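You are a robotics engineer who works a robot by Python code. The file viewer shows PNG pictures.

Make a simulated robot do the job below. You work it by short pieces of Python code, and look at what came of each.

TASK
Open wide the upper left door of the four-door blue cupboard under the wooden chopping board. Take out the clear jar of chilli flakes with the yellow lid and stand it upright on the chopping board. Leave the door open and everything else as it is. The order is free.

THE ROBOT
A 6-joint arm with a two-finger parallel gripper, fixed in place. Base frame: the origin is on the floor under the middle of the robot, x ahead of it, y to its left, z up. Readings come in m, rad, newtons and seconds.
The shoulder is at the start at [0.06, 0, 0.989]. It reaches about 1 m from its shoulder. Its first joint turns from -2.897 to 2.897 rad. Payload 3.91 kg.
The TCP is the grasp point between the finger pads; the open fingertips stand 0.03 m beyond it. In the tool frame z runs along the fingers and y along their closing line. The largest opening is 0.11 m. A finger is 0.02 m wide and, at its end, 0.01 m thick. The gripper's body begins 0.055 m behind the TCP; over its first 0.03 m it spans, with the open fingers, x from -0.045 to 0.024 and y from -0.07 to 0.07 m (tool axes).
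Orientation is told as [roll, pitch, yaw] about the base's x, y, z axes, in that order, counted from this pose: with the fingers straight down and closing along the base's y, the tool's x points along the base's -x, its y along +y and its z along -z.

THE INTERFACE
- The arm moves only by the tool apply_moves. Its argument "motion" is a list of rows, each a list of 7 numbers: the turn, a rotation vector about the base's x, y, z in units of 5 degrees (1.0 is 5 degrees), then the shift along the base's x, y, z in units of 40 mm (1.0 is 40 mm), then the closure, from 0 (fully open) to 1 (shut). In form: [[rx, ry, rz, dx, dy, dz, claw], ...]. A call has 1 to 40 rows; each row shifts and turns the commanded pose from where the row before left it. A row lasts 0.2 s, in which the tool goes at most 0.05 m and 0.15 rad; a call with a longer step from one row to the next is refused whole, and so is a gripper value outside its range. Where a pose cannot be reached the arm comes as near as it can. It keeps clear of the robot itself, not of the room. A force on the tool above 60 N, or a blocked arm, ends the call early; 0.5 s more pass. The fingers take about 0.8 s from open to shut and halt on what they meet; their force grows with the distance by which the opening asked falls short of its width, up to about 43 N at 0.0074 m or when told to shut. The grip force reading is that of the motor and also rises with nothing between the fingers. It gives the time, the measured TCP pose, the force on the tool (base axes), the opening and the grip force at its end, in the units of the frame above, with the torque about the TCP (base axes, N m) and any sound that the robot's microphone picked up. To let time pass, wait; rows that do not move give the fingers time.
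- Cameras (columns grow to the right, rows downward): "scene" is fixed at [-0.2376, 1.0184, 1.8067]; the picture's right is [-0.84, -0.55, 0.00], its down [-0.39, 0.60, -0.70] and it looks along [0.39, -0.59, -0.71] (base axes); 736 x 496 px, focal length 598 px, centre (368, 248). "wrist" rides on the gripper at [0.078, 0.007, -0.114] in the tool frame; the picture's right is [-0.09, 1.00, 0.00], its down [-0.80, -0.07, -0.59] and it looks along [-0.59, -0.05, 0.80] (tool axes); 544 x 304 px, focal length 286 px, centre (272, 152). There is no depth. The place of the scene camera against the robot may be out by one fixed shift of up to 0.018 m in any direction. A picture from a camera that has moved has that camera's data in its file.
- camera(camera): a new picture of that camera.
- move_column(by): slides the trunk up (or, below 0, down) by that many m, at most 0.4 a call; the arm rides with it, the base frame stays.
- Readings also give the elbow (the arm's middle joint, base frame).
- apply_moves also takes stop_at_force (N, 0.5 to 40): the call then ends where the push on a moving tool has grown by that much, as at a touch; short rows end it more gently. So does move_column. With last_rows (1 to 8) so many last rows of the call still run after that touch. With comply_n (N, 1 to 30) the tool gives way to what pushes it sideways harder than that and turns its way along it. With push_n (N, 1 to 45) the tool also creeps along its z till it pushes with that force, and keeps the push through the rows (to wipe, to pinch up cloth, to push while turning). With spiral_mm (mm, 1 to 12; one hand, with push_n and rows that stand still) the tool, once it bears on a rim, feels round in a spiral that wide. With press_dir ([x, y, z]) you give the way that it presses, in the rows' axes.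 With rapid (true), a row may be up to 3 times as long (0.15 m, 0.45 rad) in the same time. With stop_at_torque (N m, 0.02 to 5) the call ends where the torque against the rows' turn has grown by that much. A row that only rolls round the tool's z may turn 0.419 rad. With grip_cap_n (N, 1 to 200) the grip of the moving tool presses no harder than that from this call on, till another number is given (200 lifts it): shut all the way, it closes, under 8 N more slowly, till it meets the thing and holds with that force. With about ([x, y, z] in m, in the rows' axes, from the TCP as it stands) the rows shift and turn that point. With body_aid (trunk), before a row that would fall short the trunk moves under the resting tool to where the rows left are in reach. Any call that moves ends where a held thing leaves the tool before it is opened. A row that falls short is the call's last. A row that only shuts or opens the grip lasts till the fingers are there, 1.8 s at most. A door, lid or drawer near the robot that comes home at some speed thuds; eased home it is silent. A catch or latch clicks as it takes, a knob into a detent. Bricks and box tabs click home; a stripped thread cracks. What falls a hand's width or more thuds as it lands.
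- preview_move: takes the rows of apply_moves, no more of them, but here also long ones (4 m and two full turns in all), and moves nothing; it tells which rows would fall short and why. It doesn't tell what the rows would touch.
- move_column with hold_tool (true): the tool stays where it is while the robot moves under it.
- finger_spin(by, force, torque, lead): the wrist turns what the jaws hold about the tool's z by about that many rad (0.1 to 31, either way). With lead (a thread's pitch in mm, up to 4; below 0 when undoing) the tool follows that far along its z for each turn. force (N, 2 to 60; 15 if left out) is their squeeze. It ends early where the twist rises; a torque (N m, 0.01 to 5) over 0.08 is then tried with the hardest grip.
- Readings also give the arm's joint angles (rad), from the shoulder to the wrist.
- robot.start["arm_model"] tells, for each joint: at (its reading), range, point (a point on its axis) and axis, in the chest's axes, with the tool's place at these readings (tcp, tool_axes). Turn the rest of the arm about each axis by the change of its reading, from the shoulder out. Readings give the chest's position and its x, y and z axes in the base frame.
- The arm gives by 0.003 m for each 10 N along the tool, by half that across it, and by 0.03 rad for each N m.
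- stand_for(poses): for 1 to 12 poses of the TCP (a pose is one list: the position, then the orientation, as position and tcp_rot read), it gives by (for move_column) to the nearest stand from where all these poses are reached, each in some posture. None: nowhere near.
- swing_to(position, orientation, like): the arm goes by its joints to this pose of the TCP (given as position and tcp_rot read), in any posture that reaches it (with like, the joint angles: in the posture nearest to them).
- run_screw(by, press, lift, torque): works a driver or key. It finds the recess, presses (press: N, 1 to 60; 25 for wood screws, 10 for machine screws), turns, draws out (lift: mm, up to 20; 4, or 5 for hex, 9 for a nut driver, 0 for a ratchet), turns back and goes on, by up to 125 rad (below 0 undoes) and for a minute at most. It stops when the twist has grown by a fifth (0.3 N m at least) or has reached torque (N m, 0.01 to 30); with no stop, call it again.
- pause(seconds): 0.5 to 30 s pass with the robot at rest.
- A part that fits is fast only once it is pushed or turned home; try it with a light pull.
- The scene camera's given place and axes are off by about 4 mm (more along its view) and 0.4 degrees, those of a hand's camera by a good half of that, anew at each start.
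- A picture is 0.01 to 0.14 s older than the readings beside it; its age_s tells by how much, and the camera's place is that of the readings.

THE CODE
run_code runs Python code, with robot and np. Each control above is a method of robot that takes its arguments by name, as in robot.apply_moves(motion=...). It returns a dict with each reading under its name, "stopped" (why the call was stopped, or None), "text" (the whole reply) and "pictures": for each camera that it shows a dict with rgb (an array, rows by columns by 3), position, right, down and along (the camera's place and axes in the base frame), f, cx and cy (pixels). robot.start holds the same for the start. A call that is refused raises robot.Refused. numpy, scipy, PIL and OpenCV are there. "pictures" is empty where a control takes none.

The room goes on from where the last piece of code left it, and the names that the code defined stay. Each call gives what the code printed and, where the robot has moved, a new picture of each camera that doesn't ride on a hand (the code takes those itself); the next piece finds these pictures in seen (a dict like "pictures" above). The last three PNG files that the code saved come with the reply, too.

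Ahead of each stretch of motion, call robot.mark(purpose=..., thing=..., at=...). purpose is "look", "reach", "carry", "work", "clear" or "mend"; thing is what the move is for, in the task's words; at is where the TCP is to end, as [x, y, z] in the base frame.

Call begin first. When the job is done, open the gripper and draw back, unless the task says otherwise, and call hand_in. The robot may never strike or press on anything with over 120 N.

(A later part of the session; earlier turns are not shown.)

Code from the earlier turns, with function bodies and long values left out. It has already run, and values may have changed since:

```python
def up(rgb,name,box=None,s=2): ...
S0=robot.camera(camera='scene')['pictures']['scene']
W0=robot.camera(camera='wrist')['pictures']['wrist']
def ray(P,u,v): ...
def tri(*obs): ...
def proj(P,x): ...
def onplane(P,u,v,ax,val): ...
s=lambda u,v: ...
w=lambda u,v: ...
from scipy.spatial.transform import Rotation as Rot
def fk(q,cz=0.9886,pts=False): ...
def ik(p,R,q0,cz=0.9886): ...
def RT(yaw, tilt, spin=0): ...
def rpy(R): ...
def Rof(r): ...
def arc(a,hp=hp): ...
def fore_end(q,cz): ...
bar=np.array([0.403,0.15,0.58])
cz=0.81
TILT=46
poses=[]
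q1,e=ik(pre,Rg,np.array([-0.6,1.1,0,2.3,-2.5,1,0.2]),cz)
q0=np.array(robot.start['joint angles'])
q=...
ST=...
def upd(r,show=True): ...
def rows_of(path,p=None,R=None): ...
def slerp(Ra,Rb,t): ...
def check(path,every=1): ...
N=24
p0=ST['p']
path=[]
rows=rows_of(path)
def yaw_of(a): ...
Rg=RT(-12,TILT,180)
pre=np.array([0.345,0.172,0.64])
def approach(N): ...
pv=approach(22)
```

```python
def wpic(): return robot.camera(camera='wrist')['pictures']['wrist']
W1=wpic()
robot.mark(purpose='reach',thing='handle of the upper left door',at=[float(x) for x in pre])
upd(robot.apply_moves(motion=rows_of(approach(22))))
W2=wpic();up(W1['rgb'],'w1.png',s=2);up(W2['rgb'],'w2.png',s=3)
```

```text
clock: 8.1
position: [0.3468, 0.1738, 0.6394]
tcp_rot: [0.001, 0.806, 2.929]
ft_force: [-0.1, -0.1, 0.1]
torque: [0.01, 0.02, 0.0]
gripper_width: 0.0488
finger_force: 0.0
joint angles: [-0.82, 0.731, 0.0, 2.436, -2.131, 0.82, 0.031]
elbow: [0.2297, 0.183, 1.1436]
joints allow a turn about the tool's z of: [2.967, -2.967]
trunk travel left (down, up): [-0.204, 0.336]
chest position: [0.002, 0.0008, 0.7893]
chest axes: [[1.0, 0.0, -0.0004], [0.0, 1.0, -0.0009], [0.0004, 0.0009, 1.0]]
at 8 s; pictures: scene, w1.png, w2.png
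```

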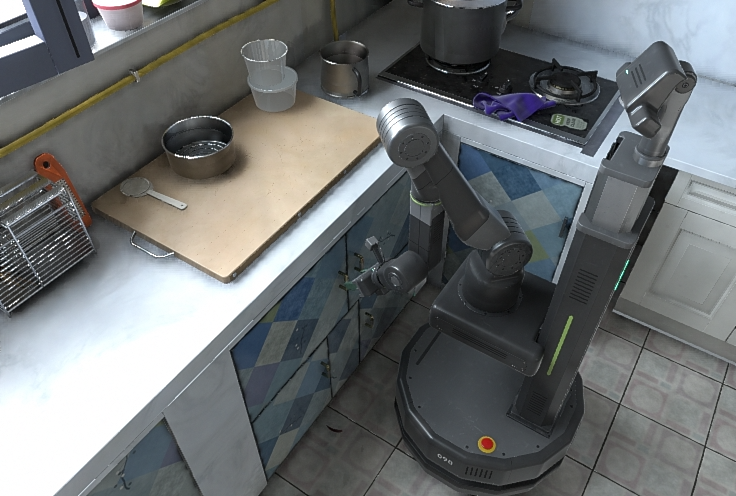

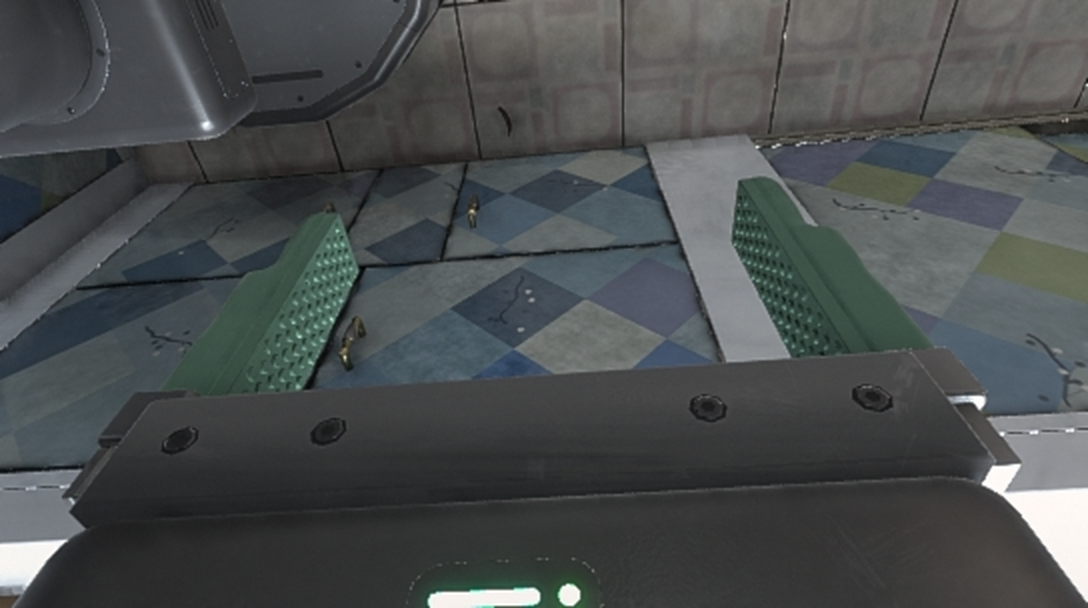

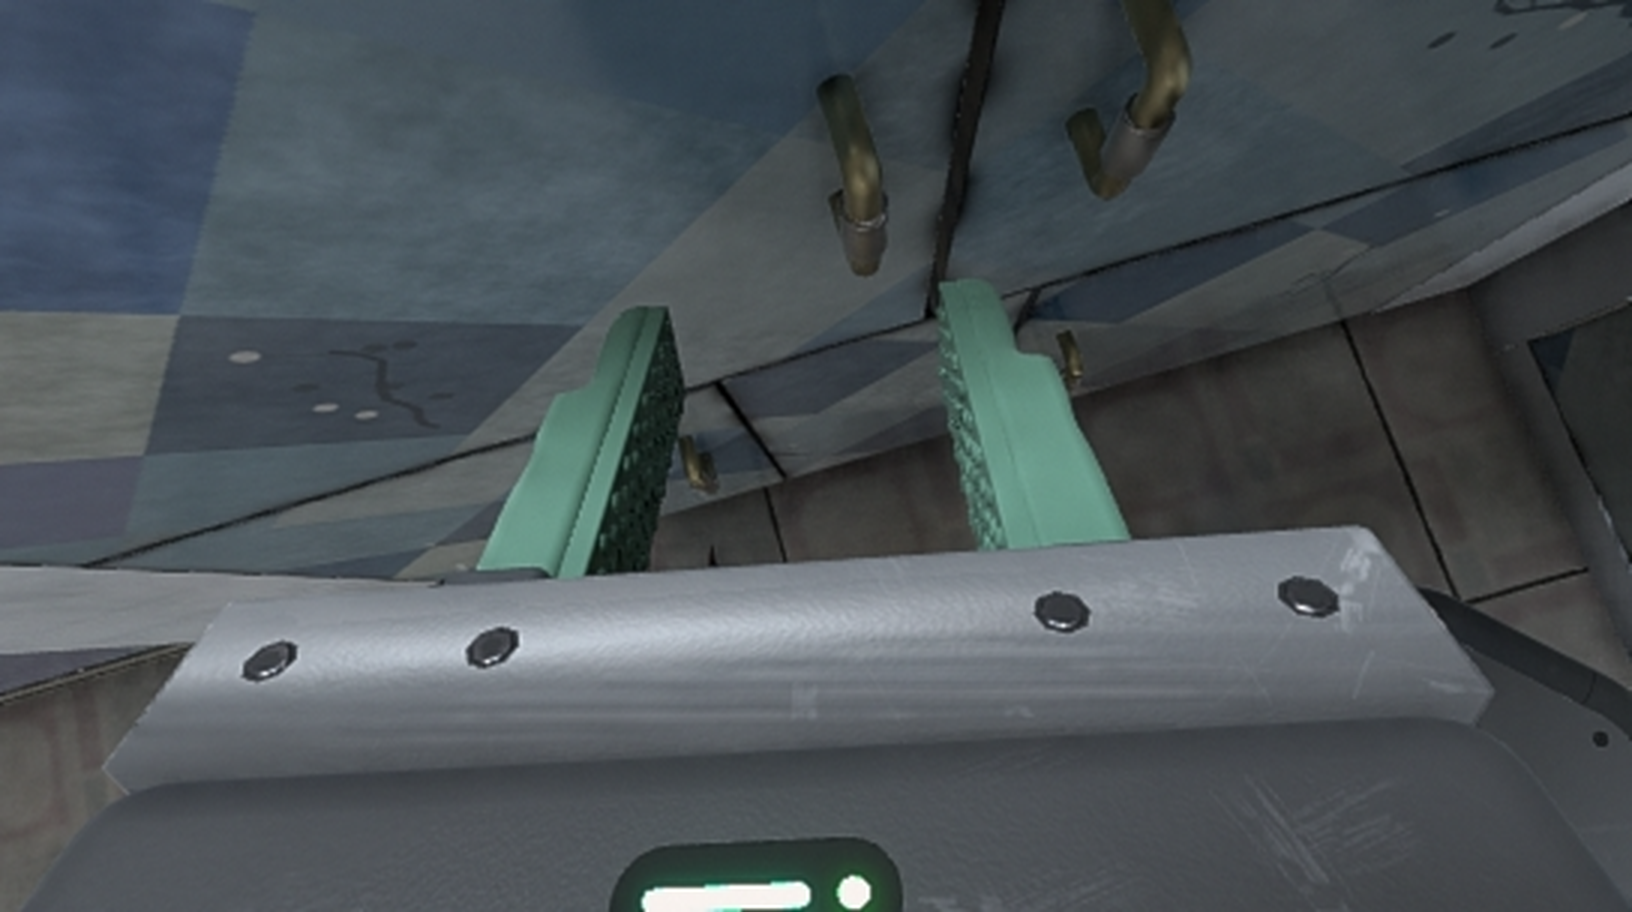

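```python
up(W1['rgb'],'w1.png',(150,140,210,200),14)
w2=lambda u,v:(W2,u/3,v/3)
print('top root',tri(s(195,447),w(405,565),w2(835,88)), tri(w(405,565),w2(835,88)))
print('bot root',tri(s(205,645),w(472,410),w2(843,203)))
print('top corner',tri(s(303,505),w(385,455),w2(863,180)),tri(w(385,455),w2(863,180)))
print('bot corner',tri(s(308,695),w(440,310),w2(865,262)),tri(w(440,310),w2(865,262)))
print('BR',tri((W0,194.5,102),(W1,181,133.5),w2(930,317)))
print('BL',tri((W0,327.5,91),(W1,340,121),(S0,252,422.5)))
print('diamond',tri((W1,293,150),w2(182,315)),tri((S0,200+389/4,180+560/4),w2(182,315)))
print('dot',tri((W1,265.2,149.5),w2(244,357)))
```

```text
top root (array([0.428, 0.147, 0.602]), [0.0013, 0.001, 0.0021]) (array([0.43 , 0.146, 0.599]), [0.0014, 0.0014])
bot root (array([0.428, 0.148, 0.545]), [0.0007, 0.0012, 0.0015])
top corner (array([0.403, 0.149, 0.603]), [0.0008, 0.0019, 0.0012]) (array([0.409, 0.146, 0.593]), [0.001, 0.001])
bot corner (array([0.407, 0.146, 0.543]), [0.0016, 0.0011, 0.0017]) (array([0.411, 0.144, 0.535]), [0.0006, 0.0006])
BR (array([0.435, 0.104, 0.383]), [0.0052, 0.0026, 0.0032])
BL (array([0.435, 0.542, 0.381]), [0.0023, 0.0026, 0.0009])
diamond (array([0.499, 0.415, 0.434]), [0.015, 0.015]) (array([0.437, 0.322, 0.572]), [0.0018, 0.0018])
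dot (array([0.441, 0.347, 0.5  ]), [0.0136, 0.0136])
at 8 s; pictures: w1.png
```

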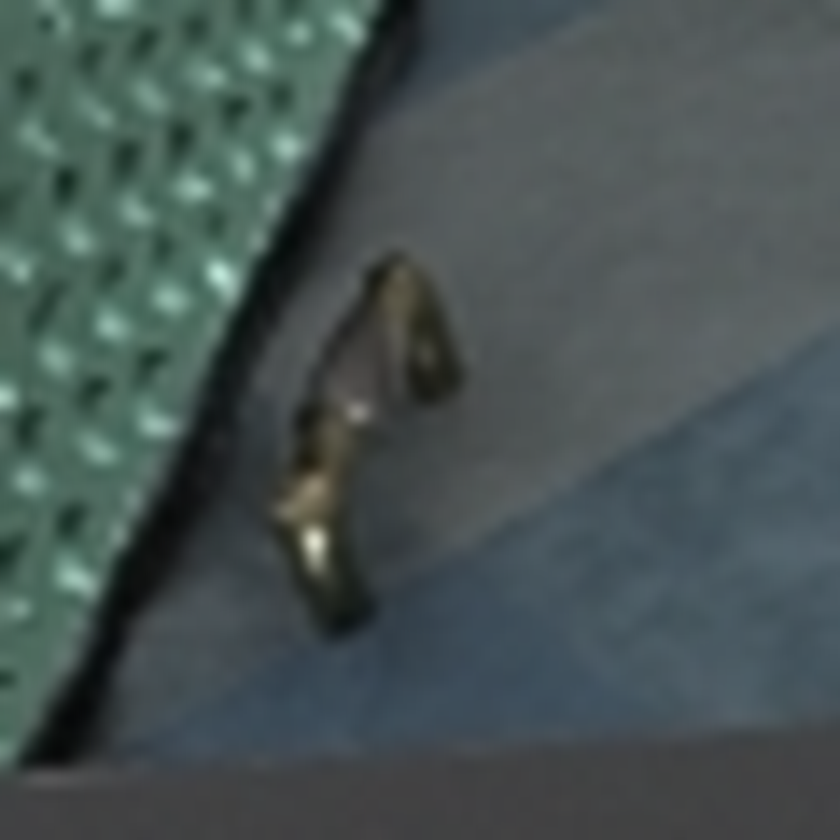

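```python
w1=lambda u,v:(W1,150+u/14,140+v/14)
for n,a,b,c,d in [('top root',s(195,447),w(405,565),w1(345,612),w2(835,88)),('bot root',s(205,645),w(472,410),w1(435,380),w2(843,203)),('top corner',s(303,505),w(385,455),w1(303,500),w2(863,180)),('bot corner',s(308,695),w(440,310),w1(395,275),w2(865,262))]:
    print(n,tri(a,b,c,d),tri(b,c,d),tri(c,d))
print(onplane(*w2(835,88),0,.432),onplane(*w2(843,203),0,.432),onplane(*w2(863,215),2,.582),onplane(*w2(865,262),2,.54))
```

```text
top root (array([0.43 , 0.147, 0.598]), [0.0031, 0.0016, 0.0036, 0.0014]) (array([0.435, 0.145, 0.589]), [0.0023, 0.001, 0.0014]) (array([0.435, 0.145, 0.589]), [0.0005, 0.0005])
bot root (array([0.429, 0.147, 0.542]), [0.0021, 0.0013, 0.0025, 0.0012]) (array([0.433, 0.146, 0.535]), [0.0015, 0.0007, 0.0013]) (array([0.432, 0.146, 0.535]), [0.0007, 0.0007])
top corner (array([0.405, 0.148, 0.6  ]), [0.0026, 0.0015, 0.0031, 0.0013]) (array([0.411, 0.146, 0.59 ]), [0.001, 0.0007, 0.0012]) (array([0.41 , 0.146, 0.59 ]), [0.0009, 0.0009])
bot corner (array([0.408, 0.146, 0.54 ]), [0.0026, 0.0003, 0.0027, 0.0019]) (array([0.413, 0.144, 0.532]), [0.001, 0.0006, 0.0005]) (array([0.413, 0.144, 0.531]), [0.0001, 0.0001])
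[0.432 0.146 0.592] [0.432 0.146 0.534] [0.405 0.147 0.582] [0.41  0.145 0.54 ]
at 8 s; pictures: none, as the robot has not moved
```

```python
bar=np.array([0.409,0.146,0.567]);g=bar-0.016*Rg[:,2]
def line(p1,R1,c0,c1,N,p=None,R=None):
    p=ST['p'] if p is None else p;R=ST['R'] if R is None else R
    return [(p+(np.array(p1)-p)*i/N,slerp(R,R1,i/N),c0+(c1-c0)*i/N) for i in range(1,N+1)]
L=lambda v:[float(x) for x in v]
robot.mark(purpose='reach',thing='handle of the upper left door',at=L(g))
upd(robot.apply_moves(motion=rows_of(line(g,Rg,0.55,0.74,8)),stop_at_force=6))
W3=wpic();up(W3['rgb'],'w.png',s=3);print(g)
```

```text
clock: 12.3
position: [0.3998, 0.146, 0.5772]
tcp_rot: [0.002, 0.798, 2.937]
ft_force: [0.5, -0.3, 0.0]
torque: [-0.02, -0.02, 0.01]
gripper_width: 0.0283
finger_force: 0.1
joint angles: [-0.538, 0.965, 0.0, 2.337, -2.487, 0.922, 0.136]
elbow: [0.3382, 0.1661, 1.0744]
joints allow a turn about the tool's z of: [2.793, -3.142]
trunk travel left (down, up): [-0.204, 0.336]
chest position: [0.0023, 0.0007, 0.7893]
chest axes: [[1.0, 0.0, -0.0008], [0.0, 1.0, -0.0008], [0.0008, 0.0008, 1.0]]
[0.398 0.148 0.578]
at 12 s; pictures: scene, w.png
```

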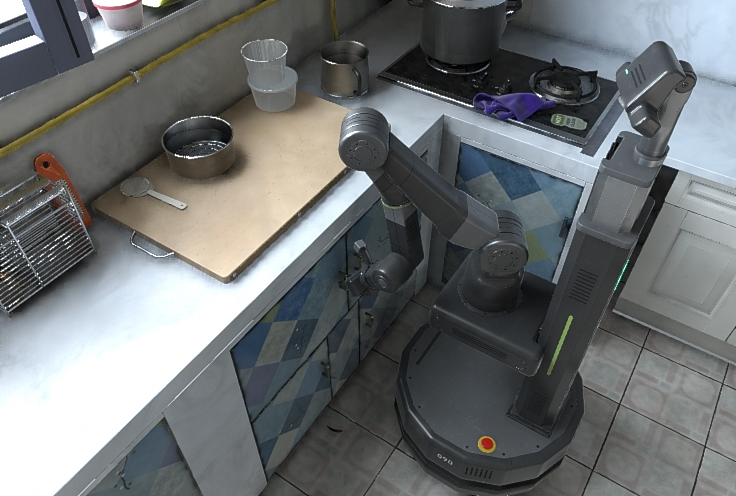

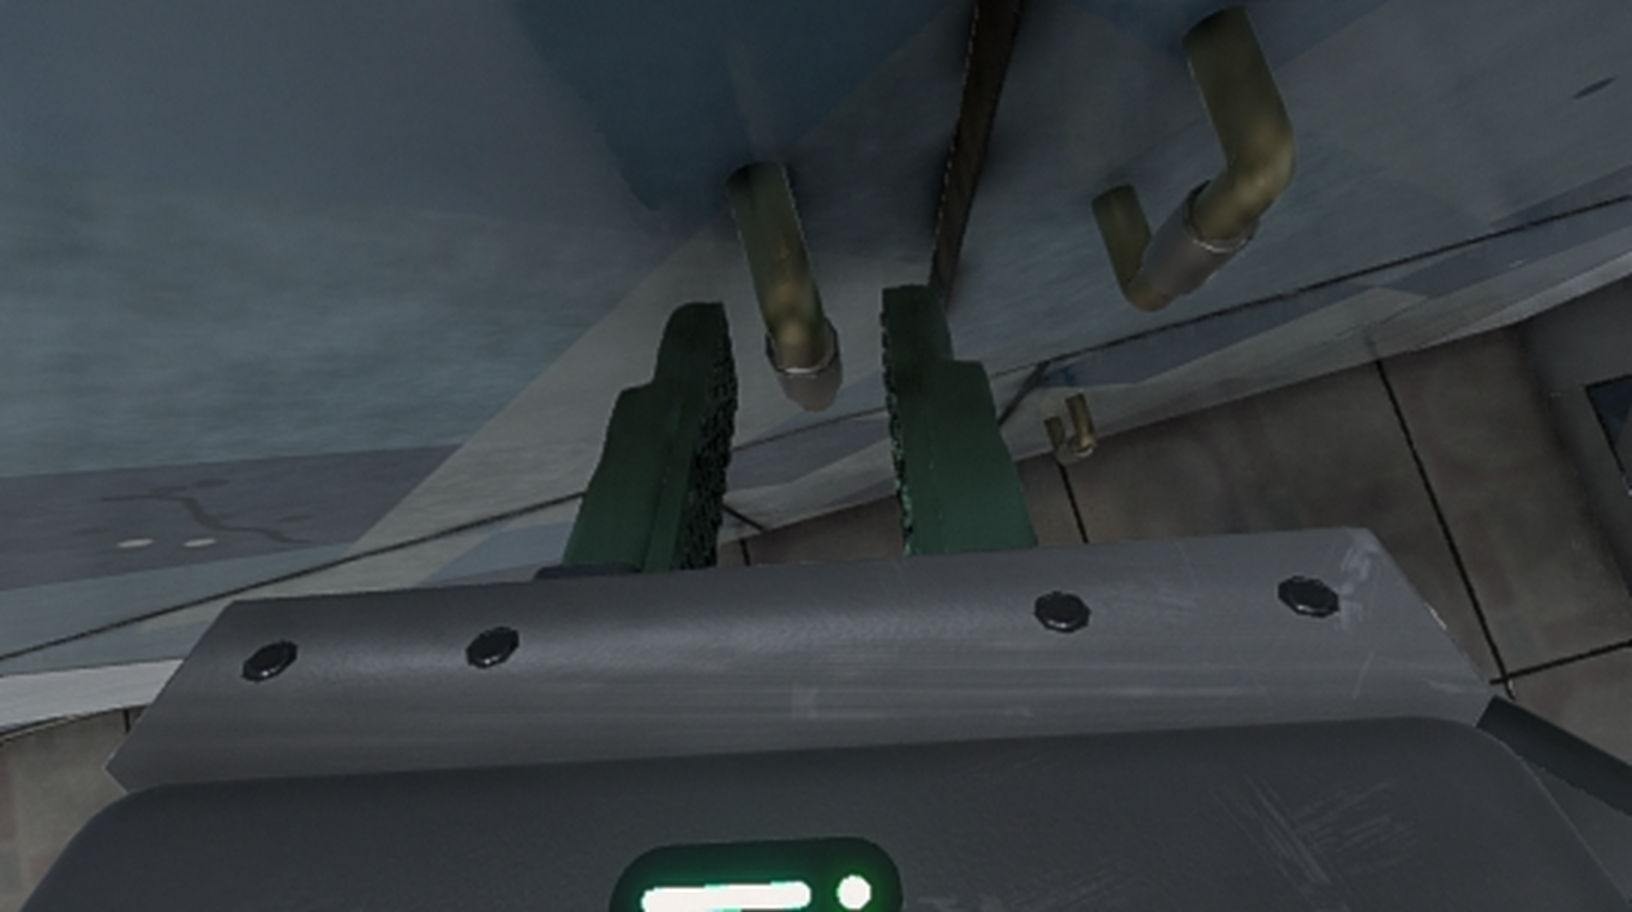

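```python
w3=lambda u,v:(W3,u/3,v/3)
print('root',tri(w2(835,88),w3(757,180)),'ring',tri(w2(861,208),w3(802,345)),'rroot',tri(w2(1083,120),w3(1113,198)),'rring',tri(w2(1150,112),w3(1222,218)))
robot.mark(purpose='reach',thing='handle of the upper left door',at=L(g))
upd(robot.apply_moves(motion=[[0,0,0,0,0,0,1.0]],grip_cap_n=35))
W4=wpic();up(W4['rgb'],'w.png',s=2)
```

```text
root (array([0.437, 0.145, 0.585]), [0.0001, 0.0001]) ring (array([0.415, 0.145, 0.564]), [0.0002, 0.0002]) rroot (array([0.441, 0.067, 0.523]), [0.0008, 0.0008]) rring (array([0.415, 0.07 , 0.57 ]), [0.0007, 0.0007])
clock: 13.4
position: [0.3991, 0.1473, 0.5759]
tcp_rot: [0.0, 0.8, 2.937]
ft_force: [-1.8, 3.4, -0.1]
mean force: [-0.13, 1.37, -0.05]
torque: [0.02, -0.03, 0.01]
gripper_width: 0.0098
finger_force: 35.5
joint angles: [-0.539, 0.967, 0.0, 2.339, -2.491, 0.927, 0.141]
elbow: [0.3367, 0.1687, 1.0778]
joints allow a turn about the tool's z of: [2.793, -3.142]
trunk travel left (down, up): [-0.204, 0.336]
chest position: [0.0023, 0.001, 0.7893]
chest axes: [[1.0, 0.0002, -0.0008], [-0.0002, 1.0, -0.0011], [0.0008, 0.0011, 1.0]]
at 13 s; pictures: scene, w.png
```

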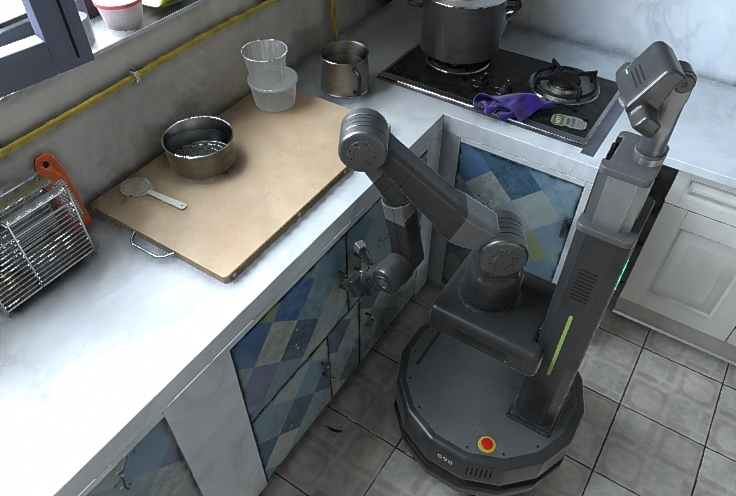

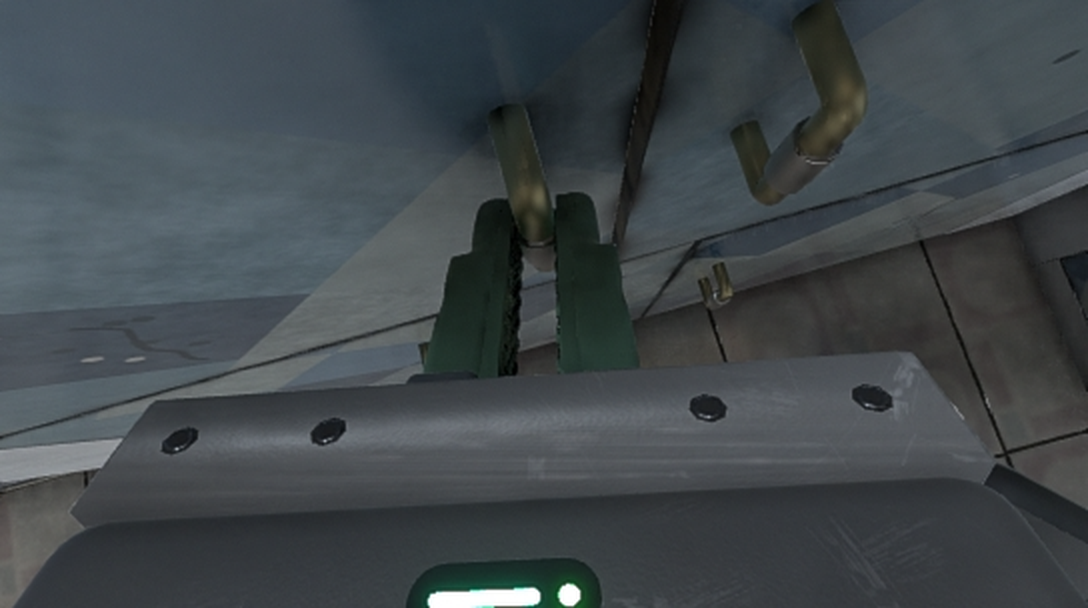

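```python
OFF=0.018
bar0=ST['p']+OFF*ST['R'][:,2];print(bar0)
H=np.array([0.438,0.541,0])
def arcpath(angs,b0):
    out=[]
    for a in angs:
        R=RT(yaw_of(a),TILT,180);b=H+Rot.from_euler('z',-a,degrees=True).apply(b0-H);out.append((b-OFF*R[:,2],R,1.0))
    return out
path=arcpath([0.5,1.3,2.5,4,6,8,10.5,13,15.5,18,20.5,23,25.5,28,30],bar0)
print(robot.preview_move(motion=rows_of(path))['text'])
robot.mark(purpose='work',thing='upper left door',at=L(path[-1][0]))
upd(robot.apply_moves(motion=rows_of(path),comply_n=8))
bar1=ST['p']+OFF*ST['R'][:,2];print('aim',path[-1][0],rpy(path[-1][1]),'bar',bar1,np.linalg.norm((bar1-H)[:2]),np.linalg.norm((bar0-H)[:2]))
W5=wpic();up(W5['rgb'],'w.png',s=2)
```

```text
[0.412 0.145 0.563]
every row is in reach
clock: 16.9
position: [0.2049, 0.2201, 0.5771]
tcp_rot: [-0.003, 0.804, 2.546]
ft_force: [4.4, 6.7, 0.0]
torque: [0.06, -0.08, 0.2]
gripper_width: 0.0098
finger_force: 35.1
joint angles: [-1.613, 0.951, 0.0, 2.265, -1.002, 0.761, 0.093]
elbow: [0.0465, 0.3214, 1.0809]
joints allow a turn about the tool's z of: [2.793, -2.967]
trunk travel left (down, up): [-0.204, 0.336]
chest position: [-0.0004, 0.0014, 0.789]
chest axes: [[1.0, -0.0001, 0.0001], [0.0001, 1.0, -0.0021], [-0.0001, 0.0021, 1.0]]
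aim [0.206 0.218 0.576] [-0.     0.803  2.548] bar [0.216 0.213 0.565] 0.39636118280416444 0.39719221547767947
at 17 s; pictures: scene, w.png
```

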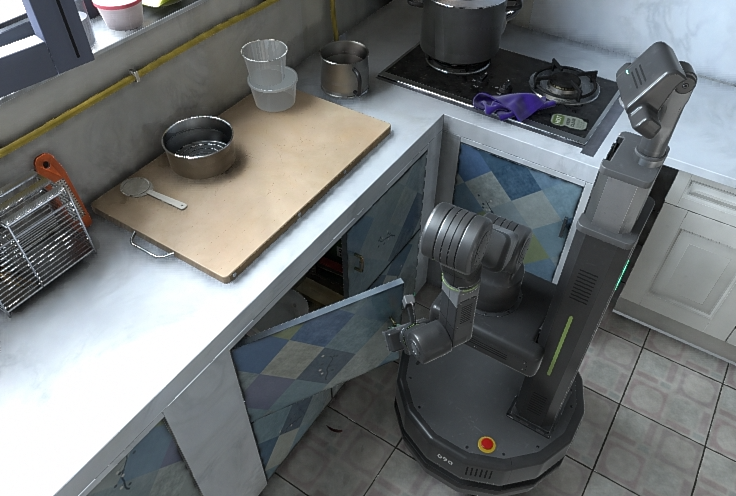

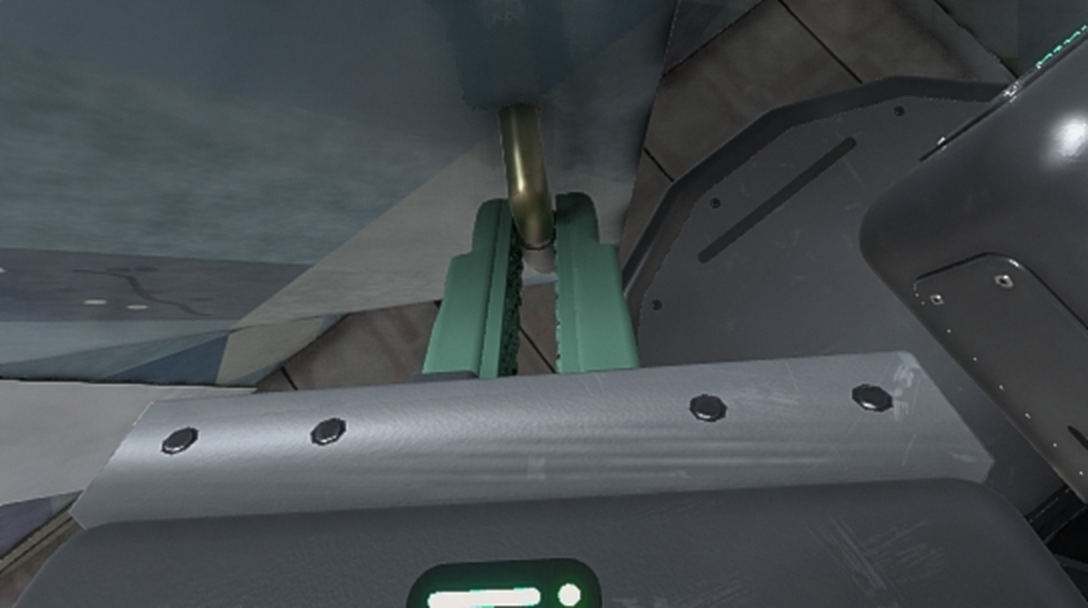

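```python
S2=seen['scene']
H=np.array([0.441,0.541,0])
path=arcpath([32]+list(np.arange(34.5,80,2.8))+[81],bar0)
print(robot.preview_move(motion=rows_of(path))['text'])
robot.mark(purpose='work',thing='upper left door',at=L(path[-1][0]))
upd(robot.apply_moves(motion=rows_of(path),comply_n=6))
bar2=ST['p']+OFF*ST['R'][:,2];print('aim',path[-1][0],rpy(path[-1][1]),'bar',bar2,np.linalg.norm((bar2-H)[:2]),np.linalg.norm((bar0-H)[:2]))
W6=wpic();up(W6['rgb'],'w.png',s=2)
S3=robot.camera(camera='scene')['pictures']['scene'];up(S3['rgb'],'s.png',(210,210,450,496),4)
```

```text
every row is in reach
clock: 21.1
position: [0.0302, 0.5155, 0.5771]
tcp_rot: [0.007, 0.801, 2.226]
ft_force: [-4.9, -0.3, -0.5]
torque: [0.05, -0.05, -0.24]
gripper_width: 0.0098
finger_force: 35.4
joint angles: [-1.854, 1.223, 0.0, 1.058, -0.257, 1.621, -0.279]
elbow: [-0.0494, 0.3706, 0.9832]
joints allow a turn about the tool's z of: [3.142, -2.618]
trunk travel left (down, up): [-0.204, 0.336]
chest position: [-0.0006, 0.0018, 0.789]
chest axes: [[1.0, 0.0, 0.0015], [0.0, 1.0, -0.0025], [-0.0015, 0.0025, 1.0]]
aim [0.037 0.518 0.576] [0.    0.803 2.196] bar [0.038 0.505 0.565] 0.404613780976447 0.39740180849997503
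at 21 s; pictures: scene, w.png, s.png
```

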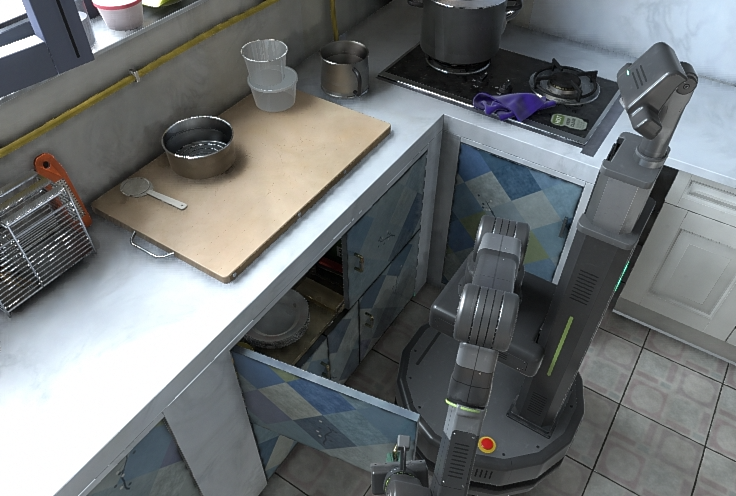

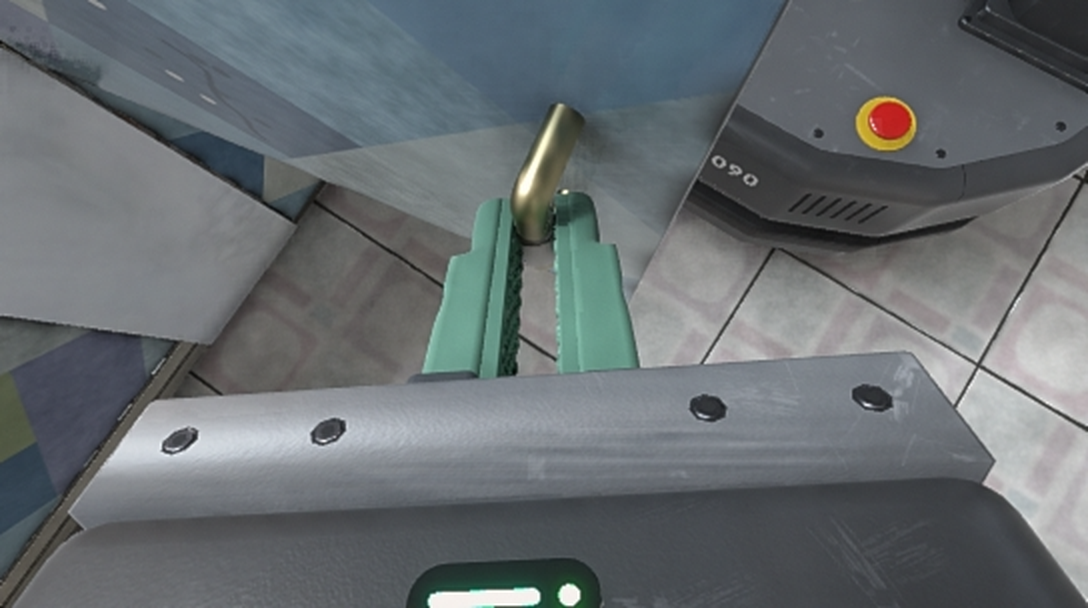

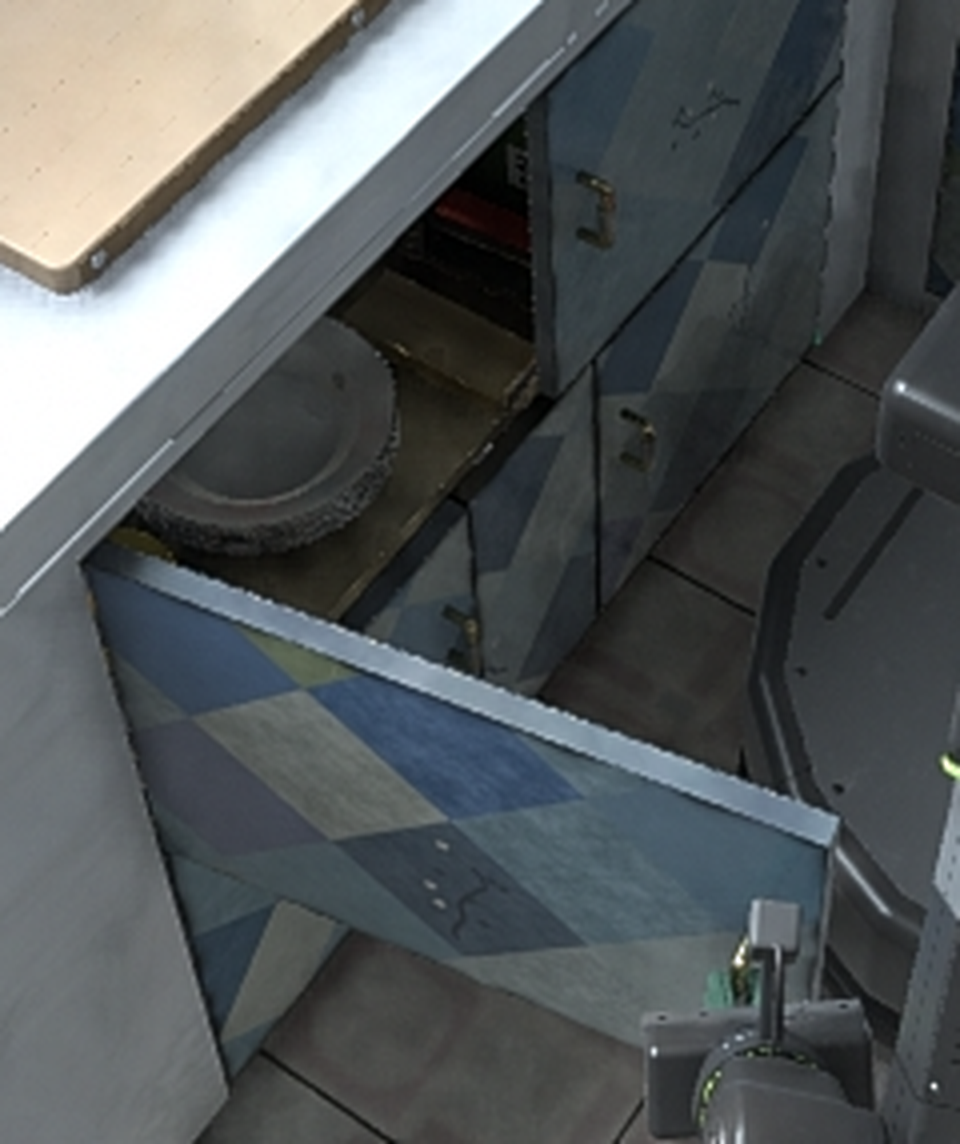

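```python
B=np.array([bar0,bar1,bar2])[:,:2]
c=np.linalg.solve(2*(B[1:]-B[0]),(B[1:]**2).sum(1)-(B[0]**2).sum());print('fit',c,np.linalg.norm(B-c,axis=1))
for z in(0.45,0.5,0.55):print('lid',onplane(S3,210+135/4,210+550/4,2,z))
H=np.array([0.433,0.535,0])
path=[]
for d in np.linspace(1,16,16):
    R=Rot.from_euler('z',-d*0.3,degrees=True).as_matrix()@ST['R'];b=H+Rot.from_euler('z',-d,degrees=True).apply(bar2-H);path.append((b-OFF*R[:,2],R,1.0))
check(path,5)
print(robot.preview_move(motion=rows_of(path))['text'])
```

```text
fit [0.443 0.551] [0.408 0.408 0.408]
lid [0.57  0.407 0.45 ]
lid [0.541 0.429 0.5  ]
lid [0.511 0.452 0.55 ]
0 [0.03  0.522 0.577] [-1.85   1.247  0.     1.013 -0.258  1.649 -0.284] 0.0 elb [-0.048  0.376  0.974] fe [-0.116  0.613  0.707]
5 [0.03  0.557 0.577] [-1.831  1.315  0.     0.843 -0.256  1.748 -0.305] 0.0 elb [-0.044  0.389  0.947] fe [-0.114  0.653  0.706]
10 [0.032 0.592 0.577] [-1.809  1.397  0.     0.647 -0.259  1.859 -0.33 ] 0.0 elb [-0.038  0.403  0.913] fe [-0.109  0.692  0.705]
15 [0.038 0.626 0.577] [-1.786  1.504  0.     0.401 -0.271  1.994 -0.366] 0.0 elb [-0.031  0.415  0.868] fe [-0.1    0.732  0.703]
every row is in reach
at 21 s; pictures: scene
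```

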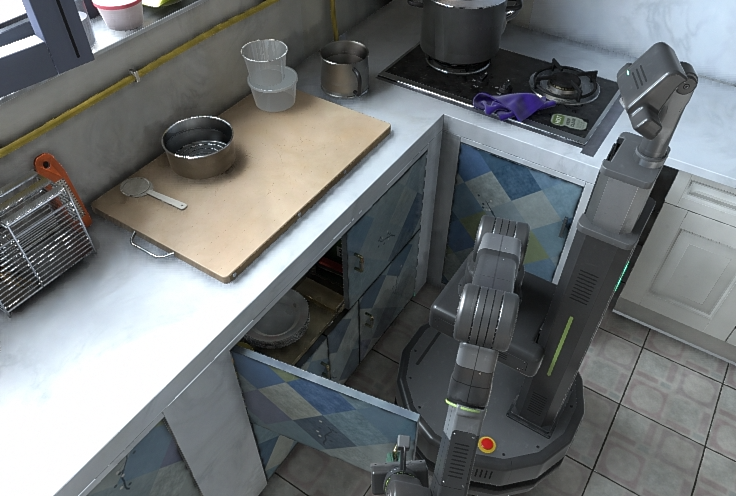

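```python
H=np.array([0.44,0.547,0])
path=[]
for d in np.linspace(1,14,14):
    R=Rot.from_euler('z',-d*0.35,degrees=True).as_matrix()@ST['R'];b=H+Rot.from_euler('z',-d,degrees=True).apply(bar2-H);path.append((b-OFF*R[:,2],R,1.0))
robot.mark(purpose='work',thing='upper left door',at=L(path[-1][0]))
upd(robot.apply_moves(motion=rows_of(path),stop_at_force=10))
bar3=ST['p']+OFF*ST['R'][:,2];print('aim',path[-1][0],'bar',bar3)
W7=wpic();up(W7['rgb'],'w.png',s=2)
S4=robot.camera(camera='scene')['pictures']['scene'];up(np.clip((S4['rgb']/255.)**0.6*255,0,255),'s.png',(220,270,340,380),8)
```

```text
clock: 25.4
position: [0.0309, 0.614, 0.5778]
tcp_rot: [0.005, 0.799, 2.147]
ft_force: [-1.9, -0.7, -1.8]
torque: [0.08, -0.05, -0.16]
gripper_width: 0.0098
finger_force: 34.9
joint angles: [-1.799, 1.447, 0.0, 0.518, -0.26, 1.932, -0.34]
elbow: [-0.0352, 0.4113, 0.8896]
joints allow a turn about the tool's z of: [3.316, -2.618]
trunk travel left (down, up): [-0.204, 0.336]
chest position: [-0.0004, 0.0022, 0.789]
chest axes: [[1.0, 0.0, 0.0012], [0.0, 1.0, -0.003], [-0.0012, 0.003, 1.0]]
aim [0.033 0.615 0.577] bar [0.038 0.603 0.565]
at 25 s; pictures: scene, w.png, s.png
```

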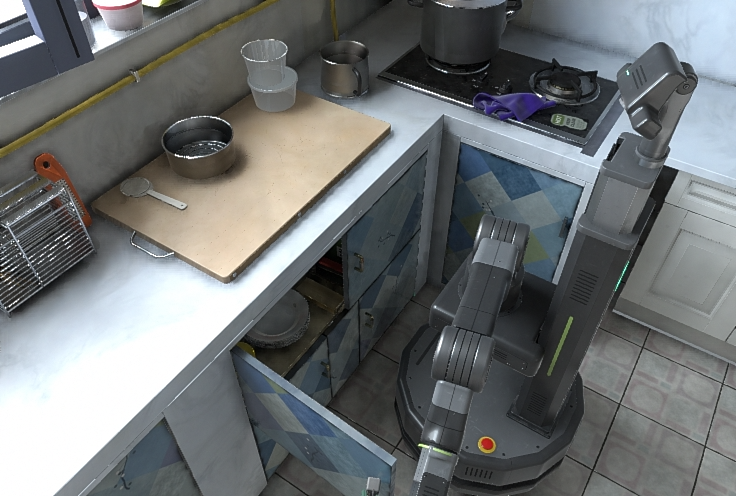

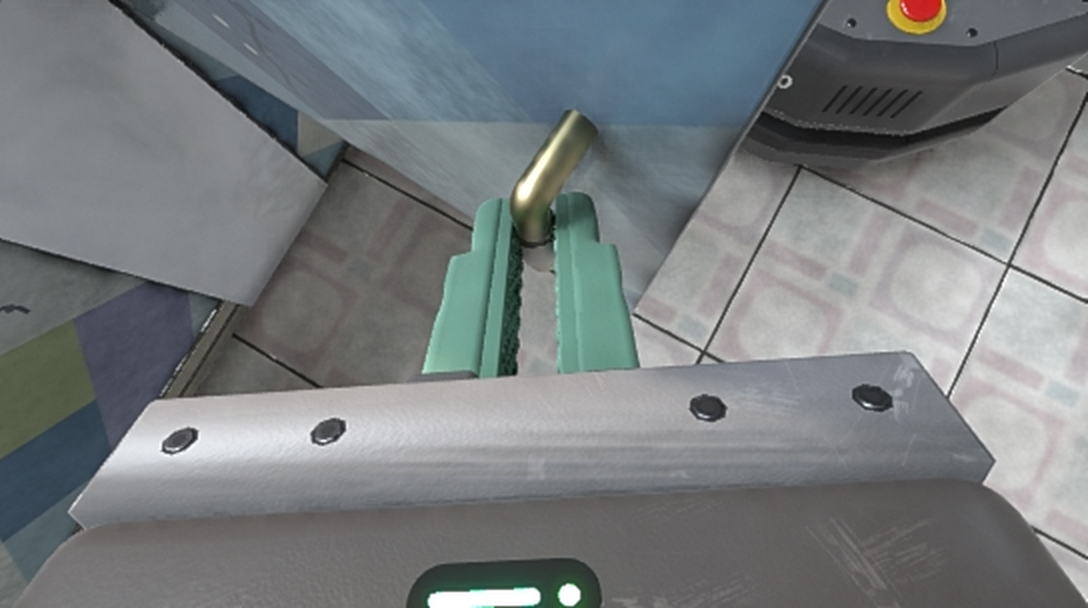

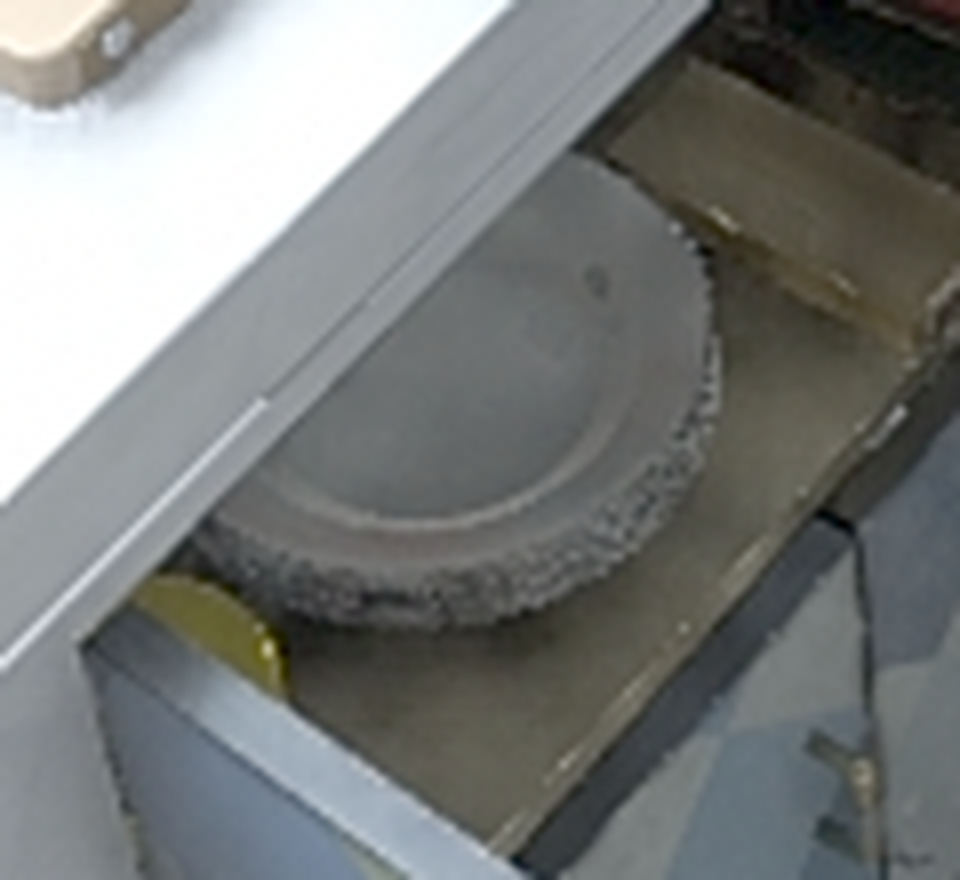

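```python
from scipy.interpolate import PchipInterpolator as PC
def boxpts(x,y,z,n=5): return np.array(np.meshgrid(np.linspace(*x,n),np.linspace(*y,n*2),np.linspace(*z,n))).reshape(3,-1).T
def hand(p,R,c):
    w=0.055*(1-c)
    parts={'fing':np.vstack([boxpts((-.01,.01),(s*w,s*(w+.01)),(0.01,.03),3) for s in(1,-1)]+[boxpts((-.012,.012),(s*w,s*(w+.018)),(-.055,.01),4) for s in(1,-1)]),
      'body':np.vstack([boxpts((-.045,.024),(-.072,.072),(-.085,-.055),6),boxpts((-.045,.035),(-.072,.072),(-.125,-.085),6)]),
      'cam':boxpts((.06,.112),(-.018,.032),(-.15,-.095)),
      'wrist':np.array([[.048*np.cos(a),.048*np.sin(a),z] for a in np.linspace(0,6.28,16) for z in np.linspace(-.255,-.125,8)])}
    return {k:p+v@R.T for k,v in parts.items()}
def dbox(X,lo,hi):
    d=np.maximum(np.array(lo)-X,X-np.array(hi));return np.linalg.norm(np.maximum(d,0),axis=1)+np.minimum(d.max(1),0)
DA=94
OBS={'door':lambda X:dbox(Rot.from_euler('z',DA,degrees=True).apply(X-H),(-.004,-.447,.375),(.02,0,.71)),
     'counter':lambda X:dbox(X,(.425,-1,.705),(1.1,2,.805)),'left':lambda X:dbox(X,(.433,.535,0),(1.1,2,.8)),
     'right':lambda X:dbox(X,(.433,-1,0),(1.1,.1,.8)),'shelf':lambda X:dbox(X,(.433,-1,0),(1.1,2,.385)),
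     'board':lambda X:dbox(X,(.5,-.3,.8),(1.0,.46,.83))}
def clear(path,verbose=False):
    q=ST['q'];best={}
    for i,(p,R,c) in enumerate(path):
        q,e=ik(p,R,q,ST['cz']);P=fk(q,ST['cz'],True)[2]
        parts={k:(v,0) for k,v in hand(p,R,c).items()}
        parts['fore']=(np.linspace(P[4],fore_end(q,ST['cz']),15),.045);parts['elb']=(np.linspace(P[3],P[4],6),.058)
        for k,(X,r) in parts.items():
            for o,f in OBS.items():
                d=f(X).min()-r
                if d<best.get((k,o),(.06,))[0]: best[(k,o)]=(round(float(d),3),i)
        if e>1e-3: print('IK',i,round(e,4),q)
    print(best)
def spline(keys,ts):
    K=np.array(keys,float);f=PC(K[:,0],K[:,1:]);out=[]
    for t in ts:
        v=f(t);out.append((v[:3],RT(v[3],v[4],180),float(np.clip(v[5],0,1))))
    return out
p=ST['p']
keys=[[0,*p,-57,45.8,.82],[3,0.014,0.638,0.590,-52,42,.80],[6,-0.03,0.635,0.60,-42,43,.75],[9,-0.075,0.575,0.60,-26,47,.65],[12,-0.05,0.48,0.595,-12,53,.55],[15,0.05,0.405,0.58,-2,62,.4],[19,0.21,0.37,0.56,8,76,.15],[23,0.33,0.385,0.54,12,85,0]]
path=spline(keys,range(1,24));check(path,2);clear(path);clear(path[3:])
rows=rows_of(path);print(np.linalg.norm(np.array(rows)[:,3:6],axis=1)*.04,np.linalg.norm(np.array(rows)[:,:3],axis=1)*5)
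print(robot.preview_move(motion=rows)['text'])
```

```text
0 [0.028 0.626 0.582] [-1.804  1.467  0.     0.454 -0.268  1.941 -0.367] 0.0 elb [-0.038  0.411  0.884] fe [-0.112  0.723  0.714]
2 [0.014 0.638 0.59 ] [-1.826  1.468  0.     0.418 -0.288  1.933 -0.415] 0.0 elb [-0.047  0.408  0.883] fe [-0.129  0.725  0.725]
4 [-0.014  0.637  0.598] [-1.879  1.451  0.     0.441 -0.326  1.92  -0.466] 0.0 elb [-0.068  0.401  0.89 ] fe [-0.167  0.711  0.729]
6 [-0.048  0.624  0.6  ] [-1.954  1.416  0.     0.538 -0.381  1.859 -0.52 ] 0.0 elb [-0.096  0.386  0.905] fe [-0.214  0.679  0.725]
8 [-0.075  0.575  0.6  ] [-2.053  1.303  0.     0.838 -0.453  1.7   -0.528] 0.0 elb [-0.126  0.355  0.952] fe [-0.255  0.6    0.716]
10 [-0.062  0.512  0.597] [-2.119  1.186  0.     1.189 -0.55   1.512 -0.488] 0.0 elb [-0.138  0.324  0.997] fe [-0.249  0.506  0.703]
12 [-0.026  0.451  0.591] [-2.154  1.118  0.     1.501 -0.682  1.356 -0.392] 0.0 elb [-0.141  0.304  1.023] fe [-0.216  0.418  0.686]
14 [0.05  0.405 0.58 ] [-2.091  1.111  0.     1.787 -0.925  1.221 -0.221] 0.0 elb [-0.121  0.315  1.025] fe [-0.14   0.348  0.664]
16 [0.131 0.381 0.57 ] [-1.935  1.172  0.     1.975 -1.273  1.207  0.004] 0.0 elb [-0.074  0.352  1.003] fe [-0.056  0.303  0.643]
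18 [0.21 0.37 0.56] [-1.695  1.265  0.     2.055 -1.63   1.333  0.183] 0.0 elb [0.011 0.391 0.967] fe [0.025 0.279 0.621]
20 [0.275 0.372 0.55 ] [-1.462  1.345  0.     2.033 -1.891  1.486  0.225] 0.0 elb [0.104 0.405 0.935] fe [0.09  0.273 0.596]
22 [0.33  0.385 0.54 ] [-1.277  1.4    0.     1.947 -2.081  1.584  0.179] 0.0 elb [0.18  0.397 0.912] fe [0.145 0.28  0.569]
{('fing', 'door'): (0.011, 0), ('body', 'door'): (0.039, 0), ('cam', 'door'): (0.023, 0), ('fore', 'door'): (0.047, 0), ('elb', 'door'): (0.059, 0)}
{('fing', 'door'): (0.02, 1), ('body', 'door'): (0.051, 9), ('cam', 'door'): (0.036, 0)}
[0.013 0.011 0.009 0.012 0.017 0.016 0.021 0.029 0.027 0.03  0.035 0.034 0.038 0.046 0.044 0.041 0.044 0.043 0.038 0.034 0.032 0.03  0.028] [2.332 2.206 2.164 2.672 3.429 3.953 4.951 5.868 5.687 5.271 5.172 4.818 4.556 4.525 4.413 4.541 4.691 4.383 3.619 2.982 2.7   2.323 1.874]
every row is in reach
at 25 s; pictures: scene
```

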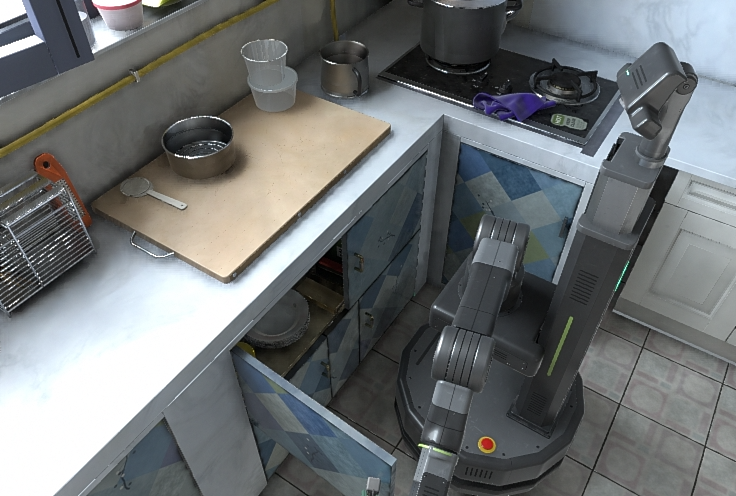

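```python
robot.mark(purpose='clear',thing='upper left door',at=[-0.075,0.575,0.6])
upd(robot.apply_moves(motion=[[0,0,0,0,0,0,0.82]]),False);print(ST['r']['gripper_width'],ST['r']['ft_force'],ST['p'])
p=ST['p']
keys=[[0,*p,-57,45.8,.82],[3,0.014,0.640,0.590,-52,42,.80],[6,-0.03,0.637,0.60,-42,43,.75],[9,-0.075,0.575,0.60,-26,47,.65],[12,-0.05,0.48,0.597,-12,55,.55],[15,0.05,0.405,0.59,-2,67,.4],[18,0.16,0.375,0.58,5,78,.2],[21,0.24,0.37,0.57,10,85,0.1]]
path=spline(keys,range(1,22));clear(path[3:]);rows=rows_of(path)
t=robot.preview_move(motion=rows)['text'];print(t)
if t.startswith('every'):
    r=upd(robot.apply_moves(motion=rows[:7]),False);print(r['stopped'],r['ft_force'])
    if not r['stopped']:
        robot.mark(purpose='reach',thing='jar of chilli flakes',at=L(path[-1][0]))
        upd(robot.apply_moves(motion=rows[7:]))
        W8=wpic();up(W8['rgb'],'w.png',s=3)
```

```text
0.0199 [-0.2, 0.4, -1.3] [0.033 0.613 0.579]
{('fing', 'door'): (0.022, 1), ('body', 'door'): (0.052, 9), ('cam', 'door'): (0.037, 0)}
every row is in reach
None [-0.2, -1.5, -0.2]
clock: 32.0
position: [0.2399, 0.3723, 0.5691]
tcp_rot: [0.002, 1.476, -2.962]
ft_force: [-0.3, 0.3, 0.5]
torque: [0.01, -0.04, 0.01]
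gripper_width: 0.0991
finger_force: 0.2
joint angles: [-1.597, 1.323, 0.0, 2.053, -1.74, 1.513, 0.232]
elbow: [0.0522, 0.4043, 0.9439]
joints allow a turn about the tool's z of: [2.618, -3.142]
trunk travel left (down, up): [-0.204, 0.336]
chest position: [0.0007, 0.0008, 0.7891]
chest axes: [[1.0, 0.0001, 0.0005], [-0.0001, 1.0, -0.0019], [-0.0005, 0.0019, 1.0]]
at 32 s; pictures: scene, w.png
```

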